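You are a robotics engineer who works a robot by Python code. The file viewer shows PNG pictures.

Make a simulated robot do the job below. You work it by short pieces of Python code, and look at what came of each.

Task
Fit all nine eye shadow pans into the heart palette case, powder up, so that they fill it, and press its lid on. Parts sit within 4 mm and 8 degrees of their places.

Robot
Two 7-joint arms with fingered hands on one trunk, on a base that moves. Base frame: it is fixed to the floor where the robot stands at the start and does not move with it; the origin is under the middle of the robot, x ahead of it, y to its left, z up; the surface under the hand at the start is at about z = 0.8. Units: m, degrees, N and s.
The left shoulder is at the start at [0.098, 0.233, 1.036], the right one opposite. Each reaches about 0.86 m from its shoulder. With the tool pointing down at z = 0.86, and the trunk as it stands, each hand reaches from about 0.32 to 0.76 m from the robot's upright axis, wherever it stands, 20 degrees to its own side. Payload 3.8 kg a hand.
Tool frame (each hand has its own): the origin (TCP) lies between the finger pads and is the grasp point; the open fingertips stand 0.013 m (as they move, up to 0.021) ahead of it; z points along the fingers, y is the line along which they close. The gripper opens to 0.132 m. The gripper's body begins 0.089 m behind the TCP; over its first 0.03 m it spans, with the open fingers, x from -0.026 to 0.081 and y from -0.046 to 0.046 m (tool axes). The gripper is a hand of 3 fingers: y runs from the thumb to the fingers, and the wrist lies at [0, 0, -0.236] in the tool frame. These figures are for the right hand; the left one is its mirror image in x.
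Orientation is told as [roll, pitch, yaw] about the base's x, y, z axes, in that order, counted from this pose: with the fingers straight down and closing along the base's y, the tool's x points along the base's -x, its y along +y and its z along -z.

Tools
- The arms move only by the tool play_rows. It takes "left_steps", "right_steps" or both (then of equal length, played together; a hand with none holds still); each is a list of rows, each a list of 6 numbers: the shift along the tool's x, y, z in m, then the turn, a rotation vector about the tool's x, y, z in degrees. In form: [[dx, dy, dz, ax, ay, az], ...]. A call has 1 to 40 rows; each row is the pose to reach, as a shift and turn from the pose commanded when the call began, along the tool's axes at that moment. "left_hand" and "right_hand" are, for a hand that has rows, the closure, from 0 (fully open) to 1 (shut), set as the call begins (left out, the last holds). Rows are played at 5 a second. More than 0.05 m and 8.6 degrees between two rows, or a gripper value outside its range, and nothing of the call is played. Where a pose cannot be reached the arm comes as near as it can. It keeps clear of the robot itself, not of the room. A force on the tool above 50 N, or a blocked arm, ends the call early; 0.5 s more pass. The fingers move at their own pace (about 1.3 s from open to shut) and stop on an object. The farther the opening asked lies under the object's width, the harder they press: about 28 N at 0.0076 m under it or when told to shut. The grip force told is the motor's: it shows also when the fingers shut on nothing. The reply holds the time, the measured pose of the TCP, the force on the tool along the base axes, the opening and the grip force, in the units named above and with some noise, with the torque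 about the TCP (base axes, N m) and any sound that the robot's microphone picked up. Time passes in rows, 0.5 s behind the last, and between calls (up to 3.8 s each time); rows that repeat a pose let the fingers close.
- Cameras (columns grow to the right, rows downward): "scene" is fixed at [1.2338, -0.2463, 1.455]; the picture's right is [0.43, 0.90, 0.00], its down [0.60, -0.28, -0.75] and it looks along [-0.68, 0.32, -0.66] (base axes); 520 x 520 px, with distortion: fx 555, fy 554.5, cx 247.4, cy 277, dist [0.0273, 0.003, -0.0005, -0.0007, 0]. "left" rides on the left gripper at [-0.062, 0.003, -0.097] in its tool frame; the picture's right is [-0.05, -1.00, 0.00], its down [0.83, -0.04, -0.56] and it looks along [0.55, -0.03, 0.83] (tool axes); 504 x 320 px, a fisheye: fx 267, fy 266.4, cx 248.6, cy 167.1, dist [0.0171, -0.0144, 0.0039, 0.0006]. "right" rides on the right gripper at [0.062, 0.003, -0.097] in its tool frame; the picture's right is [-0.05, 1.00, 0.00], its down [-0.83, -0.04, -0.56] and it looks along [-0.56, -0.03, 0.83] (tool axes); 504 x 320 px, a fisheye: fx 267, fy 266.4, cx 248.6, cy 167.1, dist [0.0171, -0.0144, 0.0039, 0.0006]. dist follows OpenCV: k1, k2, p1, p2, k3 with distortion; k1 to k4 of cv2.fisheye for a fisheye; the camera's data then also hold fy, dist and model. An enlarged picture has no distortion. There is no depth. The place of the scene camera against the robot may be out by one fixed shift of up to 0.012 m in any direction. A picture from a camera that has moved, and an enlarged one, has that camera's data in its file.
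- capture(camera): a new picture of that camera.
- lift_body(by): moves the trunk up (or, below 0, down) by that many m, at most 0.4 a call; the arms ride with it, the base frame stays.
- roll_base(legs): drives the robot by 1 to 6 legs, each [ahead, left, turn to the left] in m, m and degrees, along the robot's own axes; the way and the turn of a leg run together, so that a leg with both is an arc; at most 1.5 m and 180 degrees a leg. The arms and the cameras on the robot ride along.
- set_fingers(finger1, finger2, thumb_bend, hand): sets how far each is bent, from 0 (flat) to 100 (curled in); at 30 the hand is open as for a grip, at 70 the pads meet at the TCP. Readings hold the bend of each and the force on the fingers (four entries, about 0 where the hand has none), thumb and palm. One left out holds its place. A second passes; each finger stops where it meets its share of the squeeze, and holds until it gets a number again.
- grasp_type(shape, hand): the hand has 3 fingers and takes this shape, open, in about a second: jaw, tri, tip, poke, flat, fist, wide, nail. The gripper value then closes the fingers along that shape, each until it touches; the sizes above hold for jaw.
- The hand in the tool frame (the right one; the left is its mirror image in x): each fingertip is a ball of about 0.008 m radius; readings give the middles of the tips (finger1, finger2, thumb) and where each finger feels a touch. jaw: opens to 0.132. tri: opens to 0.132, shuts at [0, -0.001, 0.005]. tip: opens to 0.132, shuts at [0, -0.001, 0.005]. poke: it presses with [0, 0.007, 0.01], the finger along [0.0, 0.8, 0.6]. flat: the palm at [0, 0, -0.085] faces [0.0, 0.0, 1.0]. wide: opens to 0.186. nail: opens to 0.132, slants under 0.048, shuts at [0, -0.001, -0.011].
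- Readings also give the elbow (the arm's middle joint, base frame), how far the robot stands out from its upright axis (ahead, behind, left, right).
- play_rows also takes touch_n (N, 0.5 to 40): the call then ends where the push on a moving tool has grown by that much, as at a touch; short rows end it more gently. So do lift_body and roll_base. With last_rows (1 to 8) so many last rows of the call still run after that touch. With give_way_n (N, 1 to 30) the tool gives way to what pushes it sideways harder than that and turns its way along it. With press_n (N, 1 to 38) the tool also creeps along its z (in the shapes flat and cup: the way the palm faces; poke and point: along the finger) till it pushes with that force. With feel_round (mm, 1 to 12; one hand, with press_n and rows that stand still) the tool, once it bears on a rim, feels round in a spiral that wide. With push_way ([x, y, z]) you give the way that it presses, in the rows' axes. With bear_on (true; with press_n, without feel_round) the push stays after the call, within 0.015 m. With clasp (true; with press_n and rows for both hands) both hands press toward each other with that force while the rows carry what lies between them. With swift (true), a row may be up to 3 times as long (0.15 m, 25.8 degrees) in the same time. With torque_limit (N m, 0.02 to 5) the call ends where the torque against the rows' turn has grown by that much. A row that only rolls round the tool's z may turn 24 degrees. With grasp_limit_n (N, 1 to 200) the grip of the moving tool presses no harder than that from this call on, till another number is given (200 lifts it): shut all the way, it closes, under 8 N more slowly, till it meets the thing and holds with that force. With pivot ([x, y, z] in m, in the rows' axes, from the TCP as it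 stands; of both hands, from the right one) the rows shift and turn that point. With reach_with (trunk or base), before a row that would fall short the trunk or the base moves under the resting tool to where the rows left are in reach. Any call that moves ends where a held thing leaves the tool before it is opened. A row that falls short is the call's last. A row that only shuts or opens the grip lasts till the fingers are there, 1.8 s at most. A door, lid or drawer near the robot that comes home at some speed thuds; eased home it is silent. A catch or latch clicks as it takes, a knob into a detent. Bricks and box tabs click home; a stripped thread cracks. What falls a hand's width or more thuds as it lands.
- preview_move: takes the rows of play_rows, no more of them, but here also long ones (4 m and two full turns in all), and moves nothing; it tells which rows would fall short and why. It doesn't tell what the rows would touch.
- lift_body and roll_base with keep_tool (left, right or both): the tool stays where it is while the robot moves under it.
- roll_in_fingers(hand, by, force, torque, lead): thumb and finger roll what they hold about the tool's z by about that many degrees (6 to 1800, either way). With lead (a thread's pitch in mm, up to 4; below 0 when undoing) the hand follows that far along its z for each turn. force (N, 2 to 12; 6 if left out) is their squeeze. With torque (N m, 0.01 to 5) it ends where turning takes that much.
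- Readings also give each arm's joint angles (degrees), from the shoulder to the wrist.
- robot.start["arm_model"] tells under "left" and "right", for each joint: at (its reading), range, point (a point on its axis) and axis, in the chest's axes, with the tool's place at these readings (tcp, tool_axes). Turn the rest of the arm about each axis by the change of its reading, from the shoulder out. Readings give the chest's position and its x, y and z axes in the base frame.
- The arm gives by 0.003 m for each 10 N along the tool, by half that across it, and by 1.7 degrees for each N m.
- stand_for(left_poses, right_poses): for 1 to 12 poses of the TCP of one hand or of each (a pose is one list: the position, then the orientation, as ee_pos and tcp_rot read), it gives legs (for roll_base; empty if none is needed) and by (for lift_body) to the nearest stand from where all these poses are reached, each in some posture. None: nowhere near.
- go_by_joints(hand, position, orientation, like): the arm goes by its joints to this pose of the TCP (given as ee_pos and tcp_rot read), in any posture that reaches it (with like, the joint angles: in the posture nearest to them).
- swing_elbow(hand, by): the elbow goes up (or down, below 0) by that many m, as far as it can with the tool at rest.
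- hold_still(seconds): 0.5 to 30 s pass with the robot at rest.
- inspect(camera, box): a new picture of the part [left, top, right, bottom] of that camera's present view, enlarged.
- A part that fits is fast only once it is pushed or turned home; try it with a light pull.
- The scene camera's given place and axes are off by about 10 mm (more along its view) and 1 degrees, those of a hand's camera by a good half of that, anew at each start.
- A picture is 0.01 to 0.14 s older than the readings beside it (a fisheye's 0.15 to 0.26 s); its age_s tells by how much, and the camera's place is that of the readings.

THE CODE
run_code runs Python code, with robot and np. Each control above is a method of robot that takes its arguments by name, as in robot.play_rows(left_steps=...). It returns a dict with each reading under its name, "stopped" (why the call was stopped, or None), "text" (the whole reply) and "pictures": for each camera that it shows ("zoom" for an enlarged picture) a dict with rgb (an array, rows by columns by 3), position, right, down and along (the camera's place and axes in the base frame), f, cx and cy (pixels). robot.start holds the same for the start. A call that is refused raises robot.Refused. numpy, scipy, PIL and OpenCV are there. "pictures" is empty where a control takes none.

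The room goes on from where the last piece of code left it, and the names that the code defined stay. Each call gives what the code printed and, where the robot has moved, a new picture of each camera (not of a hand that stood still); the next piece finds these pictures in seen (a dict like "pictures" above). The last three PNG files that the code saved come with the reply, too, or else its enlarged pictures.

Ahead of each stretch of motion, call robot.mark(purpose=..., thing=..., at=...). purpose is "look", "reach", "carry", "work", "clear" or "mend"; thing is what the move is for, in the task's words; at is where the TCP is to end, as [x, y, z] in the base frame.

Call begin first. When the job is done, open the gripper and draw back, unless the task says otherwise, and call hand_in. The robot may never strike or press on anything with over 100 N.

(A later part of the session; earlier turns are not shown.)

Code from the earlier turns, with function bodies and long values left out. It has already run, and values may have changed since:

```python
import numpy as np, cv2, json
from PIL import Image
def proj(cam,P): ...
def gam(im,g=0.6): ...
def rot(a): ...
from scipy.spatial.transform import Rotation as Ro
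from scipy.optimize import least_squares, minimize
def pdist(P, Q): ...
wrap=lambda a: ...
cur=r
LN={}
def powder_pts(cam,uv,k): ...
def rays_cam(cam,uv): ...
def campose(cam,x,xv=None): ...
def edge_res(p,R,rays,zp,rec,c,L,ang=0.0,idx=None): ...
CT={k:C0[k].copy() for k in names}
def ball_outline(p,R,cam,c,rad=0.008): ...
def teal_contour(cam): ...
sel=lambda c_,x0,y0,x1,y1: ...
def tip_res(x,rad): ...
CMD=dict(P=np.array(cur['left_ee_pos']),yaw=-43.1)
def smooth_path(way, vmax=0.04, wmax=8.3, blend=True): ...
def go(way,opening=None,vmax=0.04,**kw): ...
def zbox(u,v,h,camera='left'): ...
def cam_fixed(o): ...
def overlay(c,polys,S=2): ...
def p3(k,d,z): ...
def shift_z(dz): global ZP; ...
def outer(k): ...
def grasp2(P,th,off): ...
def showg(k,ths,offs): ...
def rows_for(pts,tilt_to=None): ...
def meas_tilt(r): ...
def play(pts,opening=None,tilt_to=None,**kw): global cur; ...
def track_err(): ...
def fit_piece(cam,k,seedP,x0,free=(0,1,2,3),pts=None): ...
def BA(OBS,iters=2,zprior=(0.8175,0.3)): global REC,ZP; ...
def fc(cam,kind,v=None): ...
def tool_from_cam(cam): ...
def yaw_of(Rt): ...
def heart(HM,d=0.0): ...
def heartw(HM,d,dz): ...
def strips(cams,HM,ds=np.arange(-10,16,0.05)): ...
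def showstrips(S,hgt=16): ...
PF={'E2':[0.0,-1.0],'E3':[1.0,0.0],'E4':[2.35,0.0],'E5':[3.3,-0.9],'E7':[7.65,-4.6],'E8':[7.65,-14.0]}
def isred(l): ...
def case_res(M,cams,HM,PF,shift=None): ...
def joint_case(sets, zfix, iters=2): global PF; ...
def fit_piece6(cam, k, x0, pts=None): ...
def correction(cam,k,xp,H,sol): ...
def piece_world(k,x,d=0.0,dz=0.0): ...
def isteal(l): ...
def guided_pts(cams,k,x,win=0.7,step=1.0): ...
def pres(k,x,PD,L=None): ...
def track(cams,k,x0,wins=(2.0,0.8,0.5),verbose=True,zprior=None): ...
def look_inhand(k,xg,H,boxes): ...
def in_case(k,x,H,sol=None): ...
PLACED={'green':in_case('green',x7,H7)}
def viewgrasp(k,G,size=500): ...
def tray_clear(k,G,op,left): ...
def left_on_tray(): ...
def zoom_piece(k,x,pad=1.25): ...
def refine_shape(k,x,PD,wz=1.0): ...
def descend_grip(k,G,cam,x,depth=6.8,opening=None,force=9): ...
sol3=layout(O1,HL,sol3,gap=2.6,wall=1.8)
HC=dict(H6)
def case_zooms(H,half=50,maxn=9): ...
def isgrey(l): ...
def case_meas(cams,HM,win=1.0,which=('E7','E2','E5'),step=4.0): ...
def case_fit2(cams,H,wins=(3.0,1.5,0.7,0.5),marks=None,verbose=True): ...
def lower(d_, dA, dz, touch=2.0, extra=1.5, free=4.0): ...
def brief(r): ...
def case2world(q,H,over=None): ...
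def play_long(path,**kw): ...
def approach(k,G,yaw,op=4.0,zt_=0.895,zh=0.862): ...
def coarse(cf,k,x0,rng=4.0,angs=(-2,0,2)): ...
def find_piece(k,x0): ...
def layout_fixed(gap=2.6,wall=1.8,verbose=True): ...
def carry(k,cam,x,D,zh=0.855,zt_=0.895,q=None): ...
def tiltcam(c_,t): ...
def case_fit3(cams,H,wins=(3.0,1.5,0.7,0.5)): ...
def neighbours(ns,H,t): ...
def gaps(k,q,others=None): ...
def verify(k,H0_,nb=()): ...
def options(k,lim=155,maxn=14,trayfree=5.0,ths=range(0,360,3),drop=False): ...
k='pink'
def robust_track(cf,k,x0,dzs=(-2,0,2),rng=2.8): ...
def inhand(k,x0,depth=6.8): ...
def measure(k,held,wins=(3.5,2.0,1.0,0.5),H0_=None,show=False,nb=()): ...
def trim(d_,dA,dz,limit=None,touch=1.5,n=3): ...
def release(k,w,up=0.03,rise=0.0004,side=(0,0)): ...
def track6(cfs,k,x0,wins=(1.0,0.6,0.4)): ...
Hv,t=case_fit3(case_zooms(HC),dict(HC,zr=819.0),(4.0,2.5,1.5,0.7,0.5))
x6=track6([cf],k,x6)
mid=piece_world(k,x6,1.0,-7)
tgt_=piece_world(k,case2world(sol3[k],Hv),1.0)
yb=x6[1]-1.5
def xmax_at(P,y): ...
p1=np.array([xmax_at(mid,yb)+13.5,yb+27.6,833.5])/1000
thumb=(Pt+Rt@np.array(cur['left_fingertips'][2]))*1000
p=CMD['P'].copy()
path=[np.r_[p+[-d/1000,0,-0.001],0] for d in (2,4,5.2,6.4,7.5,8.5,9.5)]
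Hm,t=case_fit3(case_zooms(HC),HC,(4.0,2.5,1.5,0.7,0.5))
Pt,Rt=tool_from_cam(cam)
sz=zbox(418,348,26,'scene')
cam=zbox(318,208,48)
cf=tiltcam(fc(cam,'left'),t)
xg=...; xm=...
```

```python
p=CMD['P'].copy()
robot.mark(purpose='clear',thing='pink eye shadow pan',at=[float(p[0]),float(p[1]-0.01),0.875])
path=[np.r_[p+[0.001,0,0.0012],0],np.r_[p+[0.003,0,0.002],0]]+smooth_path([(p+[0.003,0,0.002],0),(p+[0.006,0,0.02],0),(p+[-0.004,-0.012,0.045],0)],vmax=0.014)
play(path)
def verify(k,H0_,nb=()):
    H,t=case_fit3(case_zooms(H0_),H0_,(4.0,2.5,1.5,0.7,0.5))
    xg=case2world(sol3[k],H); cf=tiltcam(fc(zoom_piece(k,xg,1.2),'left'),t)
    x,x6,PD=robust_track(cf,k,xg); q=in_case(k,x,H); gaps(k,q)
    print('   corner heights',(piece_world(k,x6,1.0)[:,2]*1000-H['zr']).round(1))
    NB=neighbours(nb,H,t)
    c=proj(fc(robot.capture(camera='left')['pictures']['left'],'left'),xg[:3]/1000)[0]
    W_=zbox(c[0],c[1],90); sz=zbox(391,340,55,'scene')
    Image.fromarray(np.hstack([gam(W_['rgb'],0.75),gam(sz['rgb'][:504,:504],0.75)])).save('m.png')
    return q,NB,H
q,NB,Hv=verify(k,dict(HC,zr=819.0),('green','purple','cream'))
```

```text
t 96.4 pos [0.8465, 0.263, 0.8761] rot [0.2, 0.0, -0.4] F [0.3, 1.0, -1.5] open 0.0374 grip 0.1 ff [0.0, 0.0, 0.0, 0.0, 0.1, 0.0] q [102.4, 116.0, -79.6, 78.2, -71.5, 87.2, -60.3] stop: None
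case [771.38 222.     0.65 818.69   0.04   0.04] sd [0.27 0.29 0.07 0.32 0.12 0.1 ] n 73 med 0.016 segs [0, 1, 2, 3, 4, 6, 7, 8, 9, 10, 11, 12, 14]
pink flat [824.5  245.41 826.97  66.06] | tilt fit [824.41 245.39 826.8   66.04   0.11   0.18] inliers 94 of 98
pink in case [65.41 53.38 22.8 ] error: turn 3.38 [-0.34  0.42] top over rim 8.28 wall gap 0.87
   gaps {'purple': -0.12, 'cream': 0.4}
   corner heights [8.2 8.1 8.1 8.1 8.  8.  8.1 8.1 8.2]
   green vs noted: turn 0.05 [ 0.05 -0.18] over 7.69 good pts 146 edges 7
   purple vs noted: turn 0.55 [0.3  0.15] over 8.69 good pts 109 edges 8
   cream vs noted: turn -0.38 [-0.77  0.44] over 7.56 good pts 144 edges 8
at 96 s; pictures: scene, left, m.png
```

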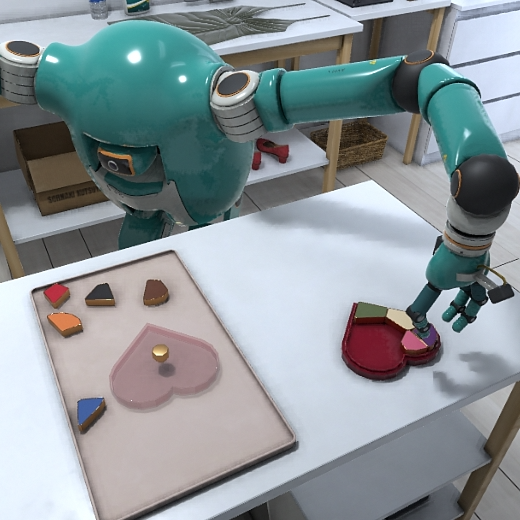

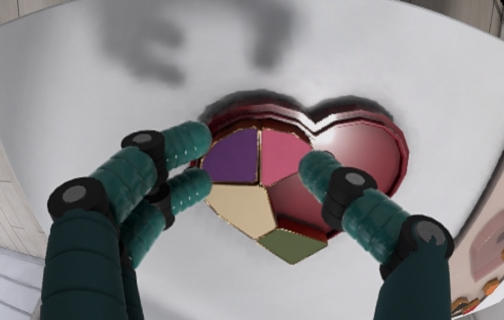

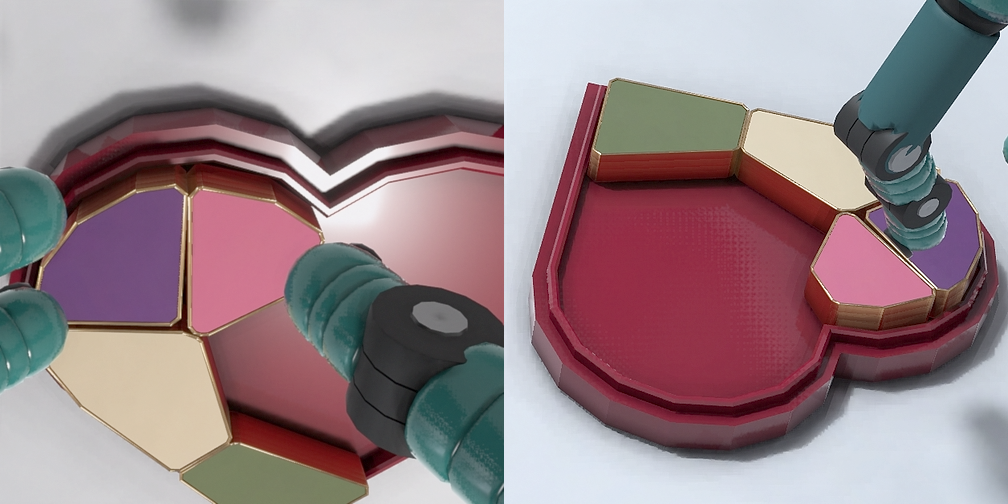

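```python
PLACED['pink']=q; PLACED['cream']=NB['cream']; PLACED['purple']=(PLACED['purple']+2*NB['purple'])/3; PLACED['green']=(2*PLACED['green']+NB['green'])/3
layout_fixed(wall=1.7)
options('orange',trayfree=5,maxn=10)
showg('orange',(286,288,290),(-4,-2,0,2,4))
```

```text
{'black-red': 1.1, 'black-brown': 1.4, 'black-blue': 1.11, 'black-green': 1.23, 'brown-red': 0.98, 'brown-orange': 1.25, 'brown-pink': 1.51, 'blue-brown': 1.92, 'blue-orange': 1.22, 'cream-red': 0.88, 'green-red': 3.02, 'pink-red': 0.78} {'red': 19.37, 'black': -0.22, 'brown': 0.1, 'orange': 0.18, 'blue': 0.19}
8 th 108 off 7.5 dy -0.1 mu 2 rob 2 w 33.1 ang [ 12. -10.   1.] clear 36.6 tray 12.5 wrist [ 18. 166.  39. 143.]
8 th 108 off 6.0 dy 0.5 mu 2 rob 2 w 33.2 ang [ 12. -10.   1.] clear 35.8 tray 12.1 wrist [ 18. 166.  39. 143.]
9 th 108 off 4.5 dy 1.1 mu 2 rob 2 w 33.2 ang [ 12. -10.   1.] clear 35.2 tray 11.6 wrist [ 18. 166.  39. 143.]
9 th 111 off 4.5 dy 0.3 mu 4 rob 4 w 33.3 ang [15. -7. -2.] clear 35.8 tray 12.1 wrist [ 21. 166.  42. 146.]
10 th 288 off 0.0 dy 0.3 mu 5 rob 5 w 34.1 ang [-1. -1. 10.] clear 29.9 tray 6.5 wrist [-162.  166. -141.  -37.]
10 th 105 off 7.5 dy 0.7 mu 1 rob 1 w 33.2 ang [  9. -13.   4.] clear 35.9 tray 12.1 wrist [ 15. 166.  36. 140.]
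10 th 111 off 6.0 dy -0.3 mu 3 rob 4 w 33.3 ang [15. -7. -2.] clear 36.5 tray 12.5 wrist [ 21. 166.  42. 146.]
10 th 108 off 3.0 dy 1.7 mu 2 rob 3 w 33.3 ang [ 12. -10.   1.] clear 34.5 tray 11.2 wrist [ 18. 166.  39. 143.]
10 th 291 off 0.0 dy -0.9 mu 5 rob 5 w 33.9 ang [2. 1. 7.] clear 30.3 tray 6.9 wrist [-159.  166. -138.  -34.]
10 th 105 off 6.0 dy 1.3 mu 1 rob 1 w 33.2 ang [  9. -13.   4.] clear 35.2 tray 11.7 wrist [ 15. 166.  36. 140.]
286 -4.0: dy 1.7 w 34.7 [ -3 -22  12] | -2.0: dy 1.2 w 34.6 [-3 -7 12] | 0.0: dy 1.2 w 34.3 [-3 -3 12] | 2.0: dy 1.2 w 33.9 [-3 -3 12] | 4.0: dy 1.2 w 33.6 [-3 -3 12]
288 -4.0: dy 1.1 w 34.3 [ -1 -26  10] | -2.0: dy 0.5 w 34.3 [ -1 -11  10] | 0.0: dy 0.3 w 34.1 [-1 -1 10] | 2.0: dy 0.3 w 33.7 [-1 -1 10] | 4.0: dy 0.3 w 33.4 [-1 -1 10]
290 -4.0: dy 0.7 w 34.0 [  1 -31   8] | -2.0: dy -0.2 w 34.1 [  1 -16   8] | 0.0: dy -0.5 w 34.0 [ 1 -1  8] | 2.0: dy -0.5 w 33.6 [1 1 8] | 4.0: dy -0.5 w 33.3 [1 1 8]
at 96 s; pictures: none, as the robot has not moved
```

```python
k='orange'; G=grasp2(outer(k),109,6.0); print(G['ang'],G['dy'],G['w'])
approach(k,G,G['th']-90,op=3.5,zt_=0.90)
cam,cf,x,PD=find_piece(k,np.r_[CT[k]*1000,817.0,0]); Ln=refine_shape(k,x,PD)
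print(tool_from_cam(cam)[0],CMD)
Image.fromarray(overlay(cf,[(piece_world(k,x,1.0),(0,255,255))],2)).save('m.png')
```

```text
[13. -9. -0.] 0.42520377983262136 33.192771692979356
clearance: rim 11.4 lid 93.6 {'red': 46.9, 'black': 26.9}
21 rows
t 100.6 pos [0.5465, -0.2271, 0.8597] rot [-0.1, -0.1, 19.0] F [1.0, -0.1, -0.6] open 0.0406 grip 0.2 ff [0.1, 0.1, 0.1, 0.0, 0.0, 0.0] q [121.7, 52.7, -75.1, 95.2, -81.6, 91.9, 42.1] stop: None
orange flat [ 541.87 -227.61  817.39   -0.3 ] 0.018 | tilt fit [ 541.84 -227.65  817.28   -0.26    0.4     0.41] 0.012 n 140
shape change [-0.02  0.    0.06  0.05  0.02  0.01  0.    0.04  0.11 -0.03] med 0.01
[ 0.54647865 -0.22624507  0.8598727 ] {'P': array([ 0.54803191, -0.22715397,  0.862     ]), 'yaw': 19.0, 'tilt': array([0., 0.])}
at 101 s; pictures: scene, left, m.png
```

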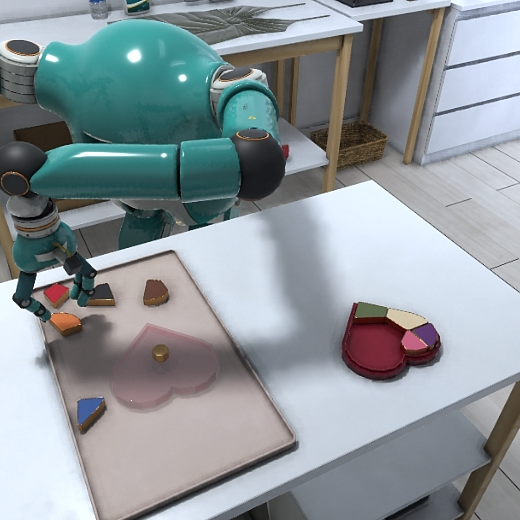

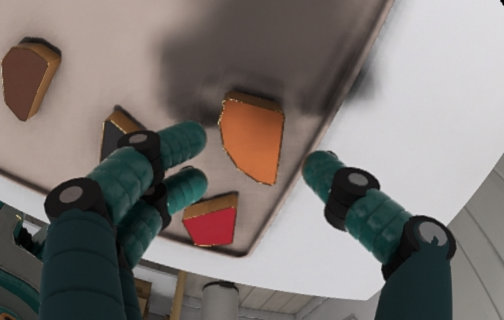

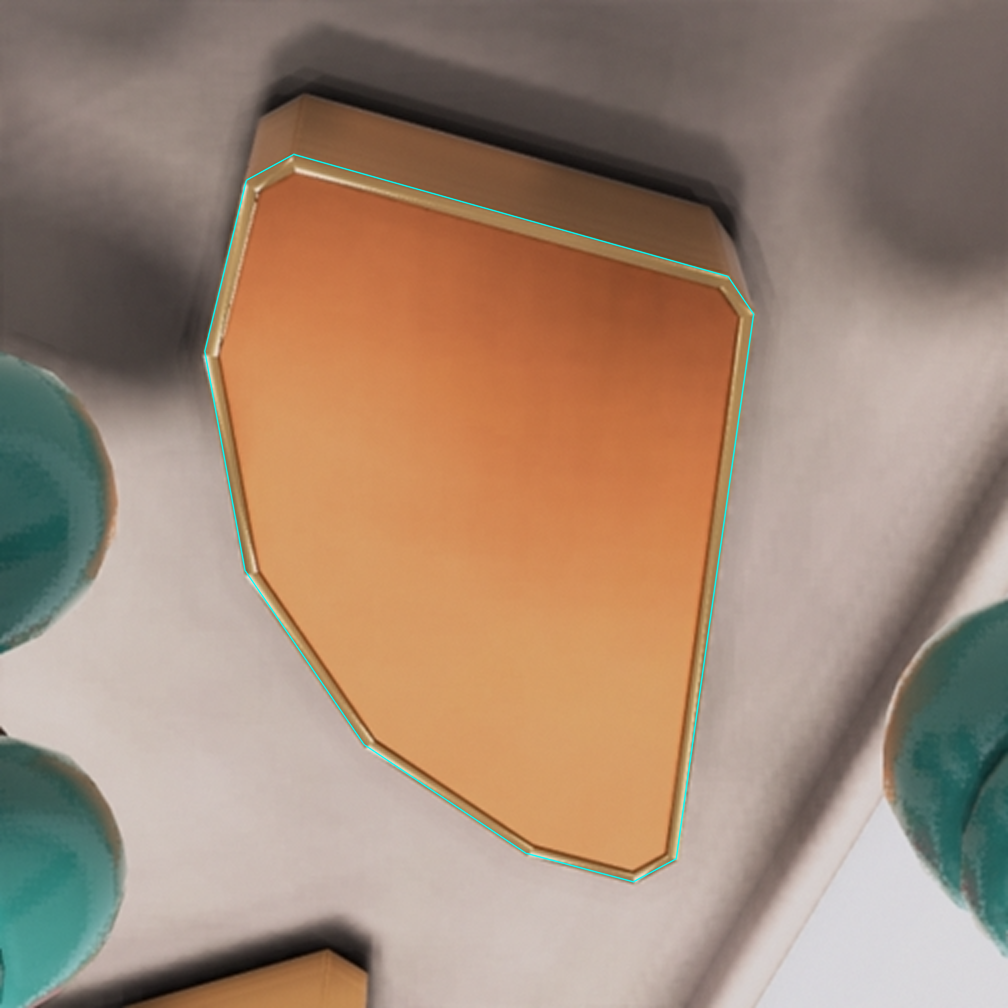

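```python
LN[k]=Ln
r_=descend_grip(k,G,cam,x,depth=6.5,force=8)
cam,cf,x,PD=inhand(k,x,6.5)
ok=r_ is not None and r_['left_gripper_force']>6 and min(r_['left_finger forces'][0],r_['left_finger forces'][1])>1.5 and abs(r_['left_opening']*1000-(G['w']-4))<2.5
if ok:
    held=carry(k,cam,x,166,zh=0.846,zt_=0.90)
    cam,x,H,NB,held=measure(k,held,show=True); correction(cam,k,x,H,sol3); print(CMD,held[0])
```

```text
descend [  1.    0.8 -36. ] turn -0.17
t 102.1 pos [0.5474, -0.2239, 0.8249] rot [-0.1, -0.2, 18.6] F [0.1, -0.8, 0.2] open 0.0406 grip 0.1 ff [0.0, 0.0, 0.0, 0.1, 0.0, 0.0] q [119.1, 52.7, -77.5, 96.4, -84.1, 88.3, 41.8] stop: None
t 103.4 pos [0.5472, -0.2239, 0.8247] rot [-0.1, -0.2, 18.6] F [0.5, -0.8, 1.7] open 0.0299 grip 8.2 ff [3.2, 2.6, 0.0, 0.1, 6.1, 0.0] q [119.1, 52.7, -77.4, 96.4, -84.1, 88.2, 41.9] stop: None
['left_touch: [[-0.01, 0.016, 0.0078], [0.0101, 0.015, 0.0074], [0.0006, -0.0182, 0.0076]]']
orange flat [ 541.23 -228.6   816.67   -0.13] | tilt fit [ 540.91 -228.78  816.13   -0.06    0.07    0.59] inliers 92 of 105
pan top below TCP 8.6
29 rows
t 104.5 pos [0.5476, -0.2248, 0.8435] rot [-0.1, -0.3, 18.8] F [-0.2, 0.0, -0.8] open 0.0109 grip 0.1 ff [0.1, 0.0, 0.1, 0.0, 0.0, 0.0] q [120.6, 53.0, -76.2, 96.2, -82.6, 90.3, 42.1] stop: stopped in row 3 (left hand): the held thing left the tool; the commanded pose is now the 
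Traceback (most recent call last):
  File "code61", line 37, in case_fit3
    so=least_squares(f_,x0,loss='cauchy',f_scale=0.1); H=dict(H,**dict(zip(free,so.x)))
  File "code61", line 36, in f_
    return np.r_[case_res(M,cams,dict(H,**dict(zip(free,x))),PF,lambda p,d,i:(p,d@T.T))*wt,x[4:]*0.5]
                 ~~~~~~~~^^^^^^^^^^^^^^^^^^^^^^^^^^^^^^^^^^^^^^^^^^^^^^^^^^^^^^^^^^^^^^
  File "code43", line 42, in case_res
    if shift is not None: p,d=shift(p,d,np.array([m[0] for m in M]))
                              ~~~~~^^^^^^^^^^^^^^^^^^^^^^^^^^^^^^^^^
  File "code61", line 36, in <lambda>
    return np.r_[case_res(M,cams,dict(H,**dict(zip(free,x))),PF,lambda p,d,i:(p,d@T.T))*wt,x[4:]*0.5]
                                                                                ~^~~~
ValueError: matmul: Input operand 1 has a mismatch in its core dimension 0, with gufunc signature (n?,k),(k,m?)->(n?,m?) (size 3 is different from 0)
at 105 s; pictures: scene, left, 381_zoom.png, 383_zoom.png
```

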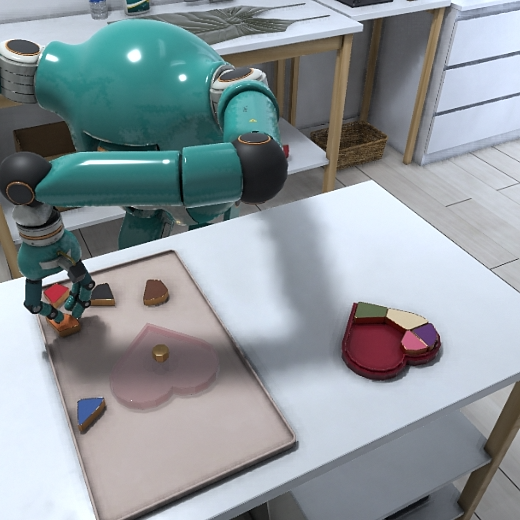

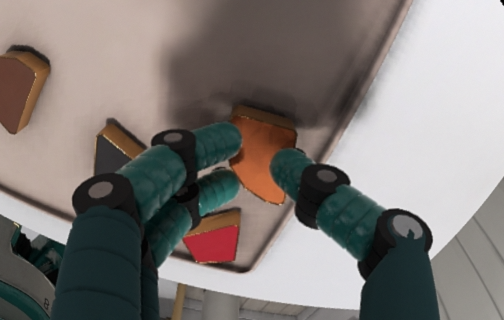

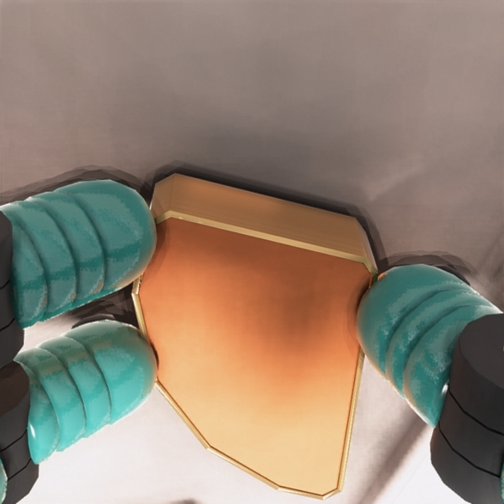

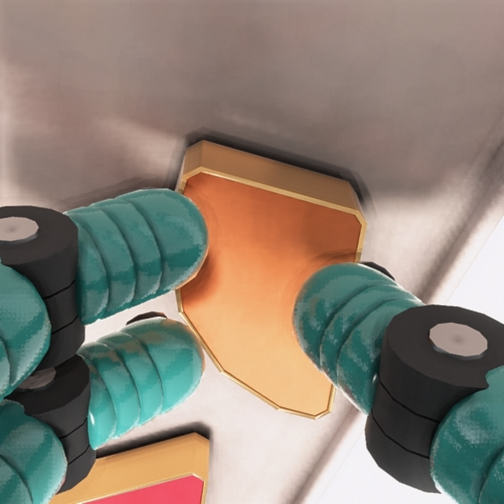

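```python
def grip_error(k,G,cam,x,depth):
    Pt,Rt=tool_from_cam(cam)
    want=x[:2]+rot(x[3])@(G['ctr']+0.4*G['yv']); dA=wrap(G['th']+x[3]-90-yaw_of(Rt))
    return np.r_[want/1000-Pt[:2],(x[2]+depth)/1000-Pt[2]],dA
def descend_grip(k,G,cam,x,depth=5.0,opening=None,force=8,wait=0):
    d,dA=grip_error(k,G,cam,x,depth); print('descend',(d*1000).round(1),'turn %.2f'%dA)
    p=CMD['P']+d; yw=CMD['yaw']+dA
    path=[np.r_[CMD['P'],CMD['yaw']]]*wait+smooth_path([(CMD['P'],CMD['yaw']),(p+[0,0,min(0.018,-d[2]*0.6)],yw),(p,yw)],vmax=0.014)
    r=play(path+[path[-1]]*2,opening=opening)
    if r['stopped'] or abs(r['left_ft_force'][2])>2.2 or max(r['left_finger forces'])>0.8: print('CONTACT BEFORE CLOSING'); return None
    cam2,cf2,x2,PD2=inhand(k,x,depth); d,dA=grip_error(k,G,cam2,x2,depth); print('left to go',(d*1000).round(1),'turn %.2f'%dA)
    if np.abs(d).max()>0.005: print('BAD FIT?'); return None
    tg=np.r_[CMD['P']+d,CMD['yaw']+dA]
    if abs(d[2])>0.0012 or np.linalg.norm(d[:2])>0.0022: play([tg])
    r=play([tg]*2,opening=0.0,grasp_limit_n=force)
    print([l for l in r['text'].split('\n') if 'touch' in l]); return r,x2
def touch_z(r): return np.array(r['left_touch'])[:,2] if r.get('left_touch') is not None else None
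cam=zbox(265,155,70); cf=fc(cam,'left'); x,_,_=robust_track(cf,k,np.array([541.2,-228.6,817,0]))
robot.mark(purpose='mend',thing='orange eye shadow pan',at=[0.548,-0.226,0.822])
res_=descend_grip(k,G,cam,x,depth=5.0,opening=0.0405,wait=1)
cam,cf,x,PD=inhand(k,res_[1],5.0)
Image.fromarray(overlay(cf,[(piece_world(k,x,1.0),(0,255,255))],1)).save('m.png')
```

```text
orange flat [ 541.92 -229.95  816.83   -1.31] | tilt fit [ 541.11 -230.37  816.37   -1.27   -0.23   -1.4 ] inliers 48 of 50
descend [ -0.5  -4.6 -23.2] turn -0.92
t 107.1 pos [0.5478, -0.2301, 0.8217] rot [-0.1, -0.1, 18.0] F [0.3, 0.1, 0.4] open 0.0386 grip 0.1 ff [0.0, 0.1, 0.0, 0.0, 0.1, 0.0] q [118.6, 51.8, -77.1, 95.6, -84.6, 88.4, 41.3] stop: None
orange flat [ 541.48 -230.44  816.54   -1.28] | tilt fit [ 541.53 -230.44  816.59   -1.32    0.21   -0.1 ] inliers 94 of 100
pan top below TCP 5.7
left to go [-0.  -0.1 -0.7] turn -0.18
t 108.0 pos [0.5466, -0.2289, 0.8208] rot [0.0, -0.1, 17.5] F [0.0, 0.8, 0.0] open 0.0273 grip 8.0 ff [1.6, 1.4, 0.1, 0.1, 3.1, 0.0] q [118.6, 51.8, -77.1, 95.6, -84.7, 88.4, 40.8] stop: None
['left_touch: [[-0.0092, 0.0163, 0.0055], [0.0101, 0.0161, 0.0057], [0.0011, -0.0184, 0.0048]]']
orange flat [ 541.36 -229.93  816.97   -1.8 ] | tilt fit [ 541.41 -229.94  817.05   -1.92    0.33   -0.02] inliers 55 of 74
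pan top below TCP 5.3
at 108 s; pictures: scene, left, m.png
```

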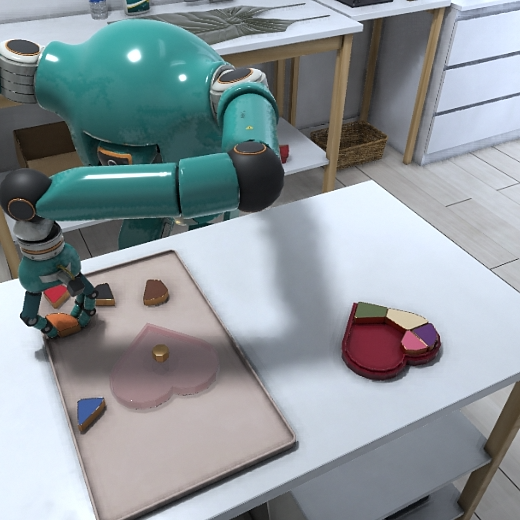

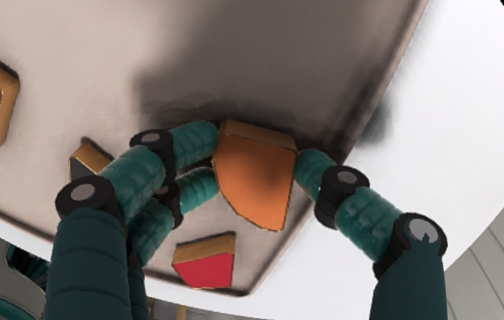

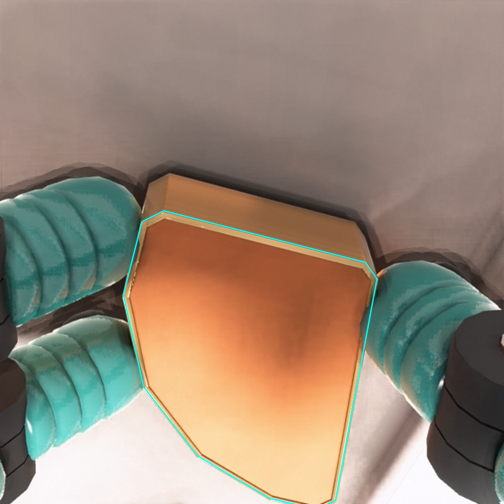

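```python
cur=robot.hold_still(seconds=0.5); brief(cur); print(touch_z(cur))
cam,cf,x,PD=inhand(k,x,5.3)
def grip_ok(r,G):
    ff=r['left_finger forces']; tz=touch_z(r)
    return r['left_gripper_force']>6 and min(ff[0],ff[1])>2.0 and ff[4]>5 and tz is not None and tz.mean()<0.0058
if grip_ok(cur,G):
    held=carry(k,cam,x,166,zh=0.845,zt_=0.90)
    assert not cur['stopped']
    cam,x,H,NB,held=measure(k,held,show=True); correction(cam,k,x,H,sol3); print(CMD,held[0])
```

```text
t 108.5 pos [0.5466, -0.229, 0.8204] rot [0.0, -0.1, 17.5] F [0.2, -0.1, 0.5] open 0.0282 grip 8.3 ff [4.2, 4.1, 0.0, 0.1, 8.3, 0.0] q [118.5, 51.8, -77.1, 95.6, -84.7, 88.4, 40.8] stop: None
[0.0046 0.0051 0.0037]
orange flat [ 541.31 -229.84  817.36   -1.84] | tilt fit [ 541.37 -229.81  817.44   -1.85    0.04   -0.15] inliers 69 of 80
pan top below TCP 4.5
29 rows
t 114.3 pos [0.8073, 0.1672, 0.8453] rot [0.2, 0.5, -172.3] F [0.1, -0.2, -0.7] open 0.0286 grip 8.0 ff [4.1, 4.1, 0.1, 0.0, 8.1, 0.0] q [106.5, 112.1, -82.4, 93.7, -74.7, 82.2, 146.8] stop: None
case [773.29 223.18   0.66 816.02   0.02  -0.02] sd [0.45 0.65 0.11 0.72 0.28 0.27] n 47 med 0.01 segs [0, 1, 2, 7]
moved in the hand [ 0.14  0.03 -0.25  0.25]
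orange flat [814.13 168.63 840.21 168.48] 0.031 | tilt fit [814.27 168.58 840.01 168.64   1.    -0.13] 0.022 n 116
orange in case [167.82  40.21 -55.01] error: turn 0.28 [-1.3  -0.01] top over rim 24.19 wall gap 0.16
   gaps {}
shift [1.3  0.06] turn -0.28 pan top over rim 24.2
{'P': array([0.80734825, 0.16707014, 0.845     ]), 'yaw': 187.67785141806743, 'tilt': array([ 0.00201424, -0.3162196 ])} [0.80776182 0.16719734 0.84486566]
at 114 s; pictures: scene, left, m.png
```

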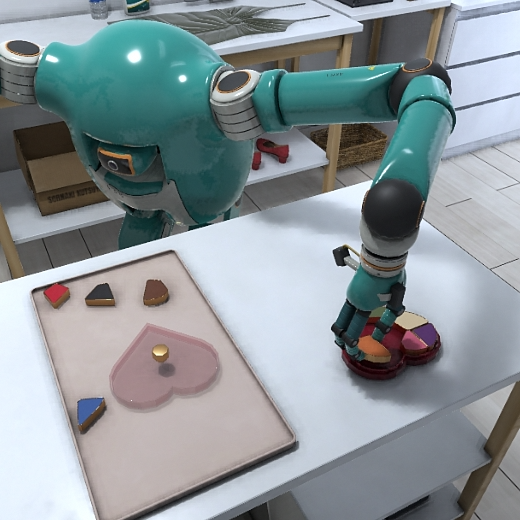

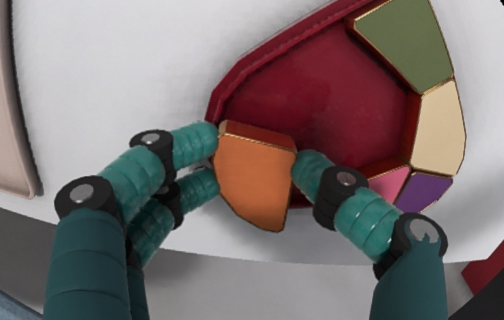

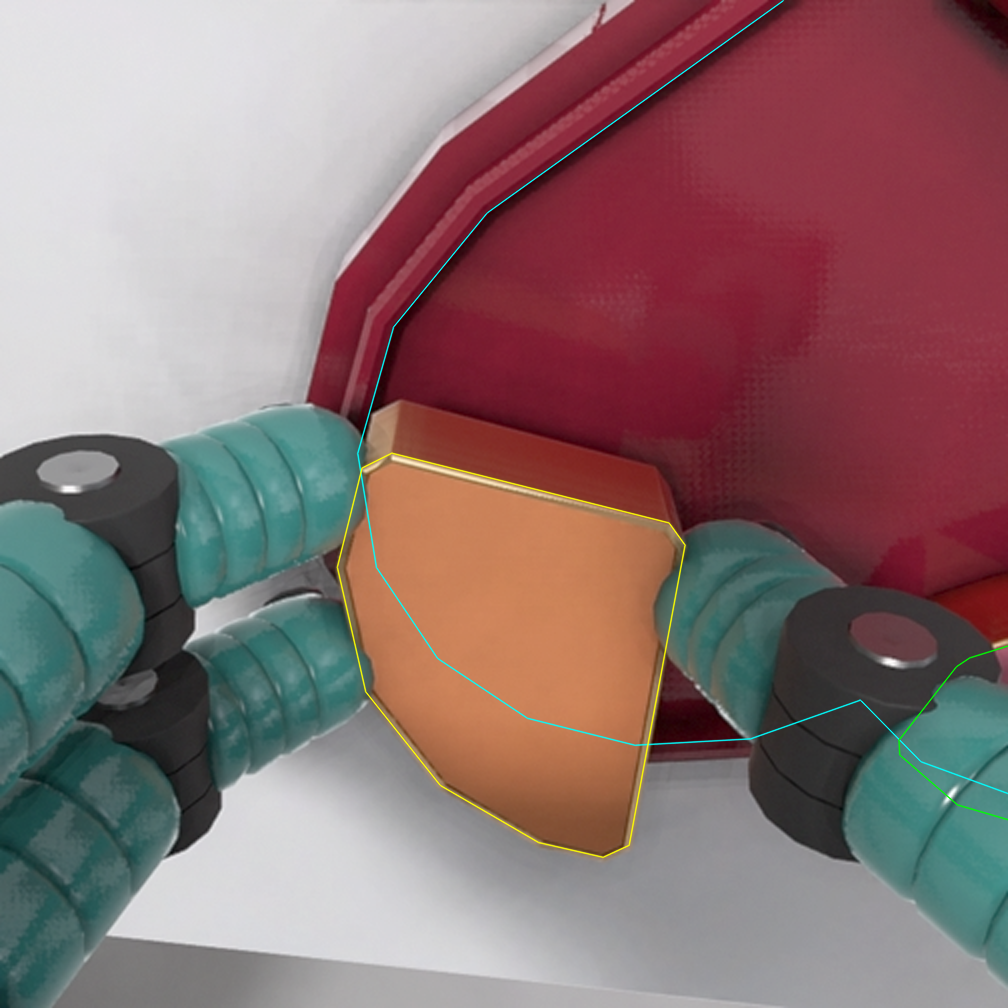

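```python
OV={'green':7.7,'cream':7.5,'purple':8.6,'pink':8.25}
def mark_zooms(H,ns):
    capx=fc(robot.capture(camera='left')['pictures']['left'],'left'); out={}
    for n in ns:
        xg=case2world(PLACED[n],H); uv=proj(capx,xg[:3]/1000)[0]
        if 0<uv[0]<504 and 0<uv[1]<320: out[n]=fc(zoom_piece(n,xg,1.1),'left')
    return out
def case_fit4(H0_,wins=(3.5,2.0,1.0,0.5),skip=()):
    cams=case_zooms(H0_); H,M=case_fit2(cams,H0_,wins,marks={},verbose=False); free=('x','y','a','zr')
    MZ=mark_zooms(H,[n for n in PLACED if n not in skip]); t=np.zeros(2)
    for w in (1.5,0.6):
        PDs={}
        for n,cf in MZ.items():
            PD=guided_pts([tiltcam(cf,t)],n,case2world(PLACED[n],H,OV.get(n)),w,2.0)
            if len(PD)>10: PD[:,1]=PD[:,1]@Ro.from_rotvec(np.radians([t[0],t[1],0])).as_matrix(); PDs[n]=PD
        ns=list(PDs); x0=np.r_[[H[k_] for k_ in free],t,np.zeros(3*len(ns))]; wt=np.array([0.5 if m[1]=='E8' else 1 for m in M])
        def f_(x):
            T=Ro.from_rotvec(np.radians([x[4],x[5],0])).as_matrix(); h=dict(H,**dict(zip(free,x)))
            r=[case_res(M,cams,h,PF,lambda p,d,i:(p,d@T.T))*wt,x[4:6]*0.5]
            for i,n in enumerate(ns):
                dq=x[6+3*i:9+3*i]; PD=PDs[n].copy(); PD[:,1]=PD[:,1]@T.T
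                r+=[pres(n,case2world(PLACED[n]+dq,h,OV.get(n)),PD),dq*[0.2,0.35,0.35]]
            return np.concatenate(r)
        so=least_squares(f_,x0,loss='soft_l1',f_scale=0.08); H=dict(H,**dict(zip(free,so.x))); t=so.x[4:6]
    sd=np.sqrt(np.diag(np.linalg.inv(so.jac.T@so.jac)))*0.12
    NB={n:PLACED[n]+so.x[6+3*i:9+3*i] for i,n in enumerate(ns)}
    print('case',so.x[:6].round(2),'sd',sd[:6].round(2),'n',len(M),'segs',sorted({m[2] for m in M}),{n:(len(PDs[n]),so.x[6+3*i:9+3*i].round(2).tolist()) for i,n in enumerate(ns)})
    return H,t,NB
def measure(k,held,wins=(3.5,2.0,1.0,0.5),H0_=None,show=False):
    Pt0,Rt0,x0=held
    cam=zbox(255,152,90); Pt,Rt=tool_from_cam(cam); dy=wrap(yaw_of(Rt)-yaw_of(Rt0))
    H,t,NB=case_fit4(dict(HC if H0_ is None else H0_),wins)
    xg=np.r_[(Rt@Rt0.T@(x0[:3]/1000-Pt0)+Pt)*1000,x0[3]+dy]
    xu,_,_=track([fc(cam,'left')],k,xg,wins=(1.0,0.6,0.4),verbose=False); print('moved in the hand',(xu-xg).round(2))
    x,x6,PD=track([tiltcam(fc(cam,'left'),t)],k,xu,wins=(0.8,0.4))
    q=in_case(k,x,H); gaps(k,q,{**PLACED,**NB})
    W_=tiltcam(fc(zbox(252,150,110 if show else 150),'left'),t); polys=[(heartw(H,*PF['E2']),(0,255,255)),(piece_world(k,x,1.0),(255,255,0))]
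    for n,q in PLACED.items(): polys.append((piece_world(n,case2world(q,H,OV.get(n)),1.0),(0,255,0)))
    Image.fromarray(overlay(dict(W_,rgb=gam(W_['rgb'],0.75)),polys,2 if show else 1)).save('m.png')
    return cam,x,H,NB,(Pt,Rt,xu)
cam,x,H,NB,held=measure(k,held,H0_=H); correction(cam,k,x,H,sol3); print(sol3[k])
```

```text
case [773.79 222.96   0.78 816.    -0.02  -0.22] sd [0.21 0.22 0.09 0.17 0.07 0.07] n 43 segs [0, 1, 2, 7] {'green': (73, [-0.07, -0.56, -0.32]), 'cream': (80, [-0.04, -0.28, -0.03])}
moved in the hand [ 0.05  0.03 -0.02 -0.04]
orange flat [814.4  168.58 840.52 168.41] 0.035 | tilt fit [814.65 168.53 840.15 168.69   1.08  -0.38] 0.024 n 119
orange in case [167.63  39.87 -54.93] error: turn 0.10 [-1.64  0.07] top over rim 24.52 wall gap 0.25
   gaps {}
shift [ 1.64 -0.04] turn -0.10 pan top over rim 24.5
[167.53701697  41.51015359 -55.00130683]
at 114 s; pictures: m.png
```

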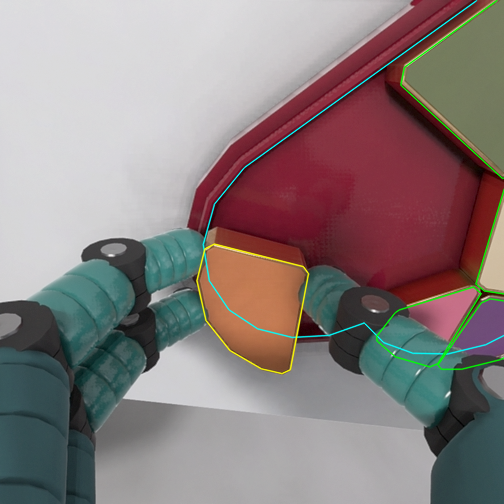

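```python
lower(np.array([0.0009,0.0011]),-0.15,24.4-11.5,extra=0.0)
cam,x,H,NB,held=measure(k,held,wins=(2.5,1.5,0.7,0.5),H0_=H); correction(cam,k,x,H,sol3)
```

```text
t 117.0 pos [0.808, 0.1685, 0.8329] rot [-0.1, 0.0, -172.5] F [1.4, -1.0, 0.2] open 0.0286 grip 8.3 ff [4.3, 4.4, 0.0, 0.0, 8.2, 0.0] q [105.1, 111.6, -83.2, 93.3, -74.5, 80.5, 146.2] stop: stopped in row 10 (left hand): the force on the tool changed by as much as was asked; the 
went down 12.4 of 12.9 ['left_touch: [[-0.0105, 0.0168, 0.005], [0.0099, 0.0169, 0.0068], [-0.0002, -0.017, 0.0042]]']
case [773.72 223.27   0.69 817.06  -0.1   -0.38] sd [0.18 0.18 0.08 0.17 0.07 0.07] n 46 segs [0, 1, 2] {'green': (73, [-0.02, -0.57, -0.39]), 'cream': (80, [0.01, -0.26, 0.03])}
moved in the hand [ 0.28  0.11 -0.4   0.03]
orange flat [815.41 170.75 829.18 168.37] 0.037 | tilt fit [815.42 170.66 829.17 168.5    1.03   0.05] 0.027 n 116
orange in case [167.68  41.06 -53.02] error: turn 0.14 [-0.45  1.98] top over rim 12.12 wall gap 1.27
   gaps {}
shift [ 0.48 -1.96] turn -0.14 pan top over rim 12.1
at 117 s; pictures: scene, left, m.png
```

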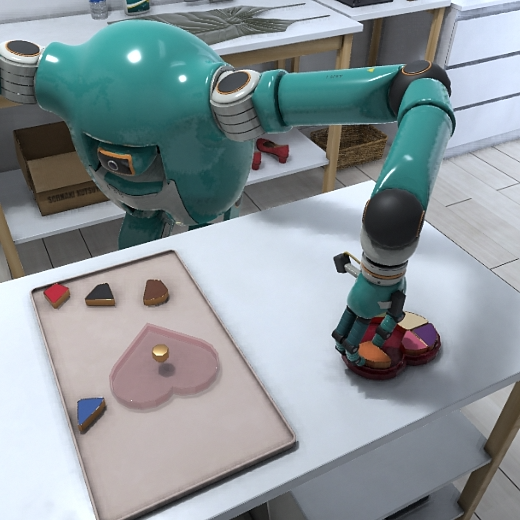

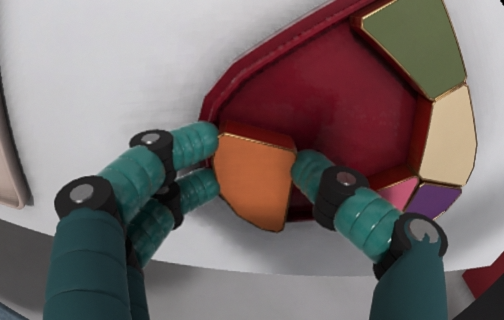

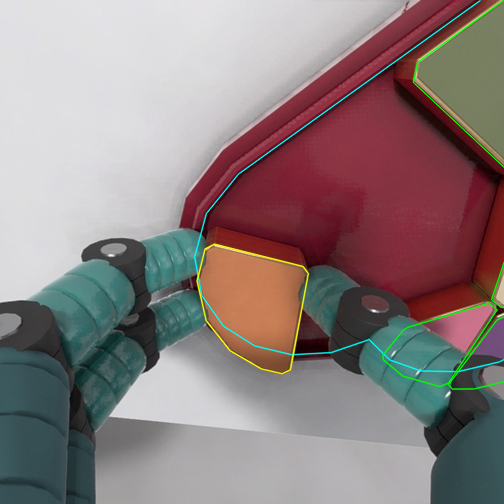

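```python
def trim(d_,dA,dz,limit=None,touch=2.0,n=3,up=0.0):
    p=CMD['P'].copy(); y0=CMD['yaw']; tilt=CMD['tilt'].copy(); Pm=np.array(cur['left_ee_pos'])
    path=[np.r_[p[:2]+d_*0.6,p[2]+up/1000,y0+dA],np.r_[p[:2]+d_,p[2],y0+dA]]; z=0
    while z<dz-1e-6:
        z=min(dz,z+0.8); path.append(np.r_[p[:2]+d_,p[2]-z/1000,y0+dA])
    path+=[path[-1]]*n
    kw={} if limit is None else dict(grasp_limit_n=limit,opening=0.0)
    r=play(path,touch_n=touch,**kw)
    if r['stopped']:
        went=Pm[2]-r['left_ee_pos'][2]; CMD['P']=np.r_[p[:2]+d_,p[2]-went]; CMD['yaw']=y0+dA; CMD['tilt']=tilt
    print([l for l in r['text'].split('\n') if 'left_touch' in l or 'left_mean' in l]); return r
trim(np.array([0.0004,-0.0017]),-0.1,4.5,limit=5,touch=2.5,n=1,up=0.3)
cam,x,H,NB,held=measure(k,held,wins=(2.5,1.5,0.7,0.5),H0_=H); correction(cam,k,x,H,sol3)
```

```text
t 119.0 pos [0.8083, 0.1676, 0.8298] rot [0.0, 0.0, -172.5] F [-0.5, -1.0, 1.8] open 0.0294 grip 5.0 ff [3.5, 3.8, 0.0, 0.0, 5.0, 0.1] q [104.7, 111.4, -83.2, 93.2, -74.5, 80.1, 146.2] stop: stopped in row 8 (left hand): the force on the tool changed by as much as was asked; the c
['left_touch: [[-0.0098, 0.0182, 0.0084], [0.0108, 0.0169, 0.0084], [-0.0001, -0.0177, 0.0043]]']
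case [772.31 223.39   0.82 815.11  -0.16  -0.27] sd [0.2  0.2  0.09 0.17 0.07 0.07] n 37 segs [0, 1, 2] {'green': (73, [-0.07, -0.57, -0.37]), 'cream': (80, [-0.04, -0.22, 0.05])}
moved in the hand [ 0.07  0.07 -0.22  0.35]
orange flat [814.54 169.53 824.4  168.65] 0.04 | tilt fit [814.44 169.45 824.55 168.68   0.67   0.28] 0.025 n 120
orange in case [167.83  41.46 -54.46] error: turn 0.29 [-0.05  0.54] top over rim 9.29 wall gap 0.55
   gaps {}
shift [ 0.05 -0.5 ] turn -0.29 pan top over rim 9.3
at 119 s; pictures: scene, m.png
```

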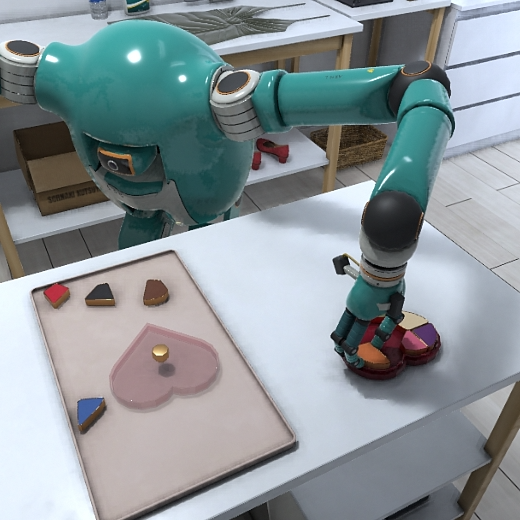

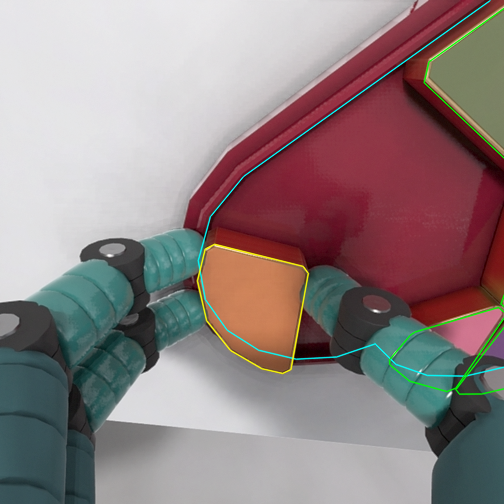

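```python
def verify(k,H0_):
    H,t,NB=case_fit4(H0_,(4.0,2.5,1.5,0.7,0.5))
    xg=case2world(sol3[k],H); cf=tiltcam(fc(zoom_piece(k,xg,1.2),'left'),t)
    x,x6,PD=robust_track(cf,k,xg); q=in_case(k,x,H); gaps(k,q,{**PLACED,**NB})
    print('   corner heights',(piece_world(k,x6,1.0)[:,2]*1000-H['zr']).round(1))
    c=proj(fc(robot.capture(camera='left')['pictures']['left'],'left'),xg[:3]/1000)[0]
    W_=zbox(c[0],c[1],90); sz=zbox(391,340,55,'scene')
    Image.fromarray(np.hstack([gam(W_['rgb'],0.75),gam(sz['rgb'][:504,:504],0.75)])).save('m.png')
    return q,NB,H,x[2]-H['zr']
release(k,0.039,up=0.035,rise=0.0005,side=(0.0001,-0.0008))
q,NB,Hv,ov=verify(k,dict(H,zr=819.0))
```

```text
t 121.8 pos [0.8088, 0.1652, 0.8669] rot [-0.1, 0.0, -172.4] F [-0.1, -0.1, -0.1] open 0.0381 grip 0.1 ff [0.0, 0.0, 0.0, 0.1, 0.0, 0.0] q [106.9, 111.6, -79.2, 91.8, -74.4, 86.5, 146.4] stop: None
case [773.1  221.85   0.87 818.42   0.05  -0.18] sd [0.19 0.23 0.09 0.18 0.07 0.06] n 56 segs [0, 1, 2, 3, 4, 5, 6, 7] {'green': (73, [-0.08, -0.5, -0.25]), 'purple': (14, [0.19, 0.0, -0.77]), 'cream': (80, [-0.08, -0.22, -0.04]), 'pink': (30, [-0.03, -0.88, -0.59])}
orange flat [814.55 168.79 826.41 168.97] | tilt fit [814.65 168.82 826.2  169.01   0.23  -0.26] inliers 129 of 141
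orange in case [168.1   40.65 -53.68] error: turn 0.56 [-0.86  1.32] top over rim 7.99 wall gap 1.47
   gaps {}
   corner heights [7.6 7.7 7.8 7.9 7.9 8.  8.  7.8 7.7 7.6]
at 122 s; pictures: scene, left, m.png
```

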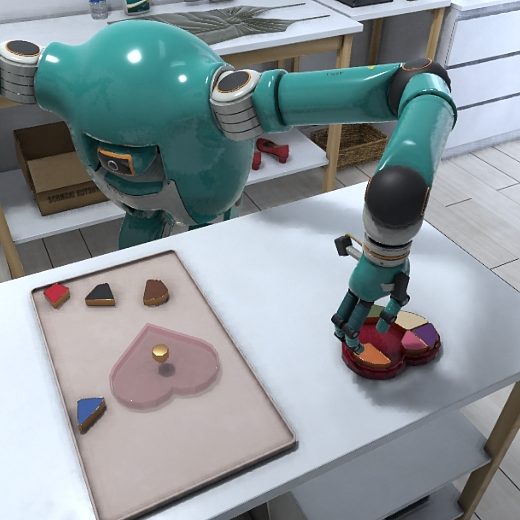

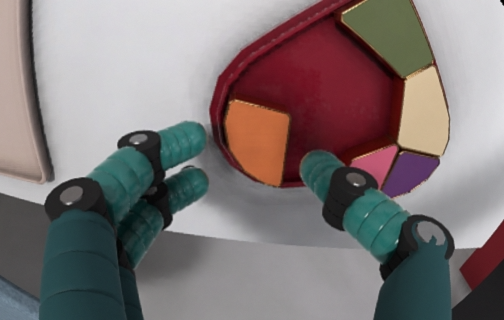

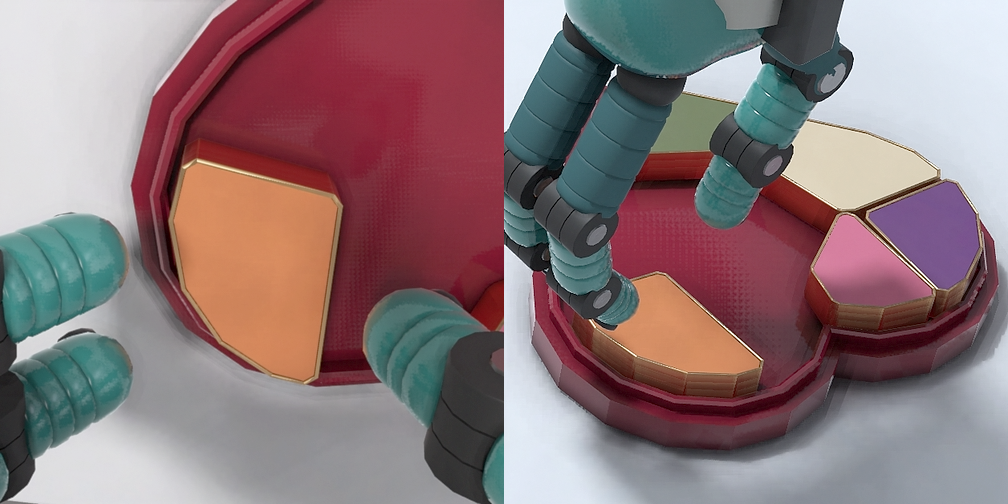

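```python
PLACED['orange']=q; OV['orange']=8.0
for n in('green','cream'): PLACED[n]=(2*PLACED[n]+NB[n])/3
HC.update(x=772.0,y=222.6,a=0.75)
act=dict(PLACED); PLACED['orange']=sol3['orange'].copy(); layout_fixed(wall=1.8); PLACED.update(act)
k='blue'; gaps(k,sol3[k]); showg(k,(33,35,37,39),(-4.5,-3,-1.5,0,1.5))
def ballclear(k,G,q=None):
    q=sol3[k] if q is None else q
    B=(G['balls']+G['yv']*np.array([[-2],[-2],[2]]))@rot(q[0]).T+q[1:]
    return {n:pdist(outer(n)@rot(qq[0]).T+qq[1:],B).round(1).tolist() for n,qq in PLACED.items() if pdist(outer(n)@rot(qq[0]).T+qq[1:],B).min()<14}
for th,off in ((36,-1.5),(36,-3),(36,0),(35,-2)):
    g_=grasp2(outer(k),th,off); print(th,off,g_['ang'],round(g_['dy'],1),ballclear(k,g_))
options(k,maxn=8)
Image.fromarray(viewgrasp(k,grasp2(outer(k),36,-2))).save('m.png')
```

```text
{'black-red': 1.09, 'black-brown': 1.4, 'black-blue': 1.12, 'black-green': 1.22, 'brown-red': 0.97, 'brown-orange': 1.23, 'brown-pink': 1.55, 'blue-brown': 1.78, 'blue-orange': 1.15, 'cream-red': 0.86, 'green-red': 3.14, 'pink-red': 0.76} {'red': 19.38, 'black': -0.19, 'brown': 0.18, 'blue': 0.26}
   gaps {'orange': 0.03}
33 -4.5: dy 1.8 w 30.4 [  0 -15  -6] | -3.0: dy 1.4 w 30.8 [  0 -15  -6] | -1.5: dy 1.0 w 31.1 [  0 -15  -6] | 0.0: dy 0.7 w 31.5 [  0 -15  -2] | 1.5: dy 0.3 w 31.6 [  0 -13   8]
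35 -4.5: dy 1.1 w 30.5 [  2 -13  -8] | -3.0: dy 0.7 w 30.9 [  2 -13  -8] | -1.5: dy 0.3 w 31.2 [  2 -13  -8] | 0.0: dy -0.0 w 31.4 [  2 -13   3] | 1.5: dy -0.4 w 31.3 [  2 -13  14]
37 -4.5: dy 0.4 w 30.7 [  4 -11 -10] | -3.0: dy 0.0 w 31.0 [  4 -11 -10] | -1.5: dy -0.4 w 31.3 [  4 -11  -2] | 0.0: dy -0.7 w 31.3 [  4 -11   9] | 1.5: dy -1.1 w 31.0 [  4 -11  20]
39 -4.5: dy -0.3 w 30.9 [  6  -9 -12] | -3.0: dy -0.7 w 31.2 [ 6 -9 -7] | -1.5: dy -1.1 w 31.3 [ 6 -9  3] | 0.0: dy -1.4 w 31.1 [ 6 -9 14] | 1.5: dy -1.8 w 30.6 [ 6 -9 26]
36 -1.5 [  3. -12.  -5.] -0.0 {'orange': [35.4, 16.1, 8.1]}
36 -3 [  3. -12.  -9.] 0.4 {'orange': [34.3, 14.9, 6.8]}
36 0 [  3. -12.   6.] -0.4 {'orange': [36.6, 17.3, 9.4]}
35 -2 [  2. -13.  -8.] 0.5 {'orange': [35.3, 15.9, 7.2]}
11 th 39 off -1.5 dy -1.2 mu 2 rob 7 w 31.3 ang [ 6. -9.  1.] clear 10.3 tray 8.9 wrist [-51. 193. -65. 105.]
12 th 42 off -3.0 dy -1.9 mu 2 rob 5 w 31.3 ang [ 9. -6. -1.] clear 10.4 tray 8.7 wrist [-48. 193. -62. 108.]
13 th 36 off -1.5 dy -0.2 mu 6 rob 7 w 31.3 ang [  3. -12.  -7.] clear 9.1 tray 10.3 wrist [-54. 193. -68. 102.]
13 th 27 off 1.5 dy 2.6 mu 3 rob 6 w 31.9 ang [-6. -6.  0.] clear 7.7 tray 12.2 wrist [-63. 193. -77.  93.]
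13 th 30 off 1.5 dy 1.3 mu 4 rob 8 w 31.8 ang [-3. -6. -2.] clear 9.0 tray 10.7 wrist [-60. 193. -74.  96.]
13 th 33 off 0.0 dy 0.5 mu 8 rob 8 w 31.5 ang [ -0. -15.  -5.] clear 9.1 tray 10.5 wrist [-57. 193. -71.  99.]
13 th 27 off 3.0 dy 2.6 mu 3 rob 6 w 32.0 ang [-6. -6.  0.] clear 9.0 tray 10.8 wrist [-63. 193. -77.  93.]
14 th 36 off 0.0 dy -0.5 mu 2 rob 9 w 31.4 ang [  3. -12.   4.] clear 10.3 tray 9.1 wrist [-54. 193. -68. 102.]
at 122 s; pictures: m.png
```

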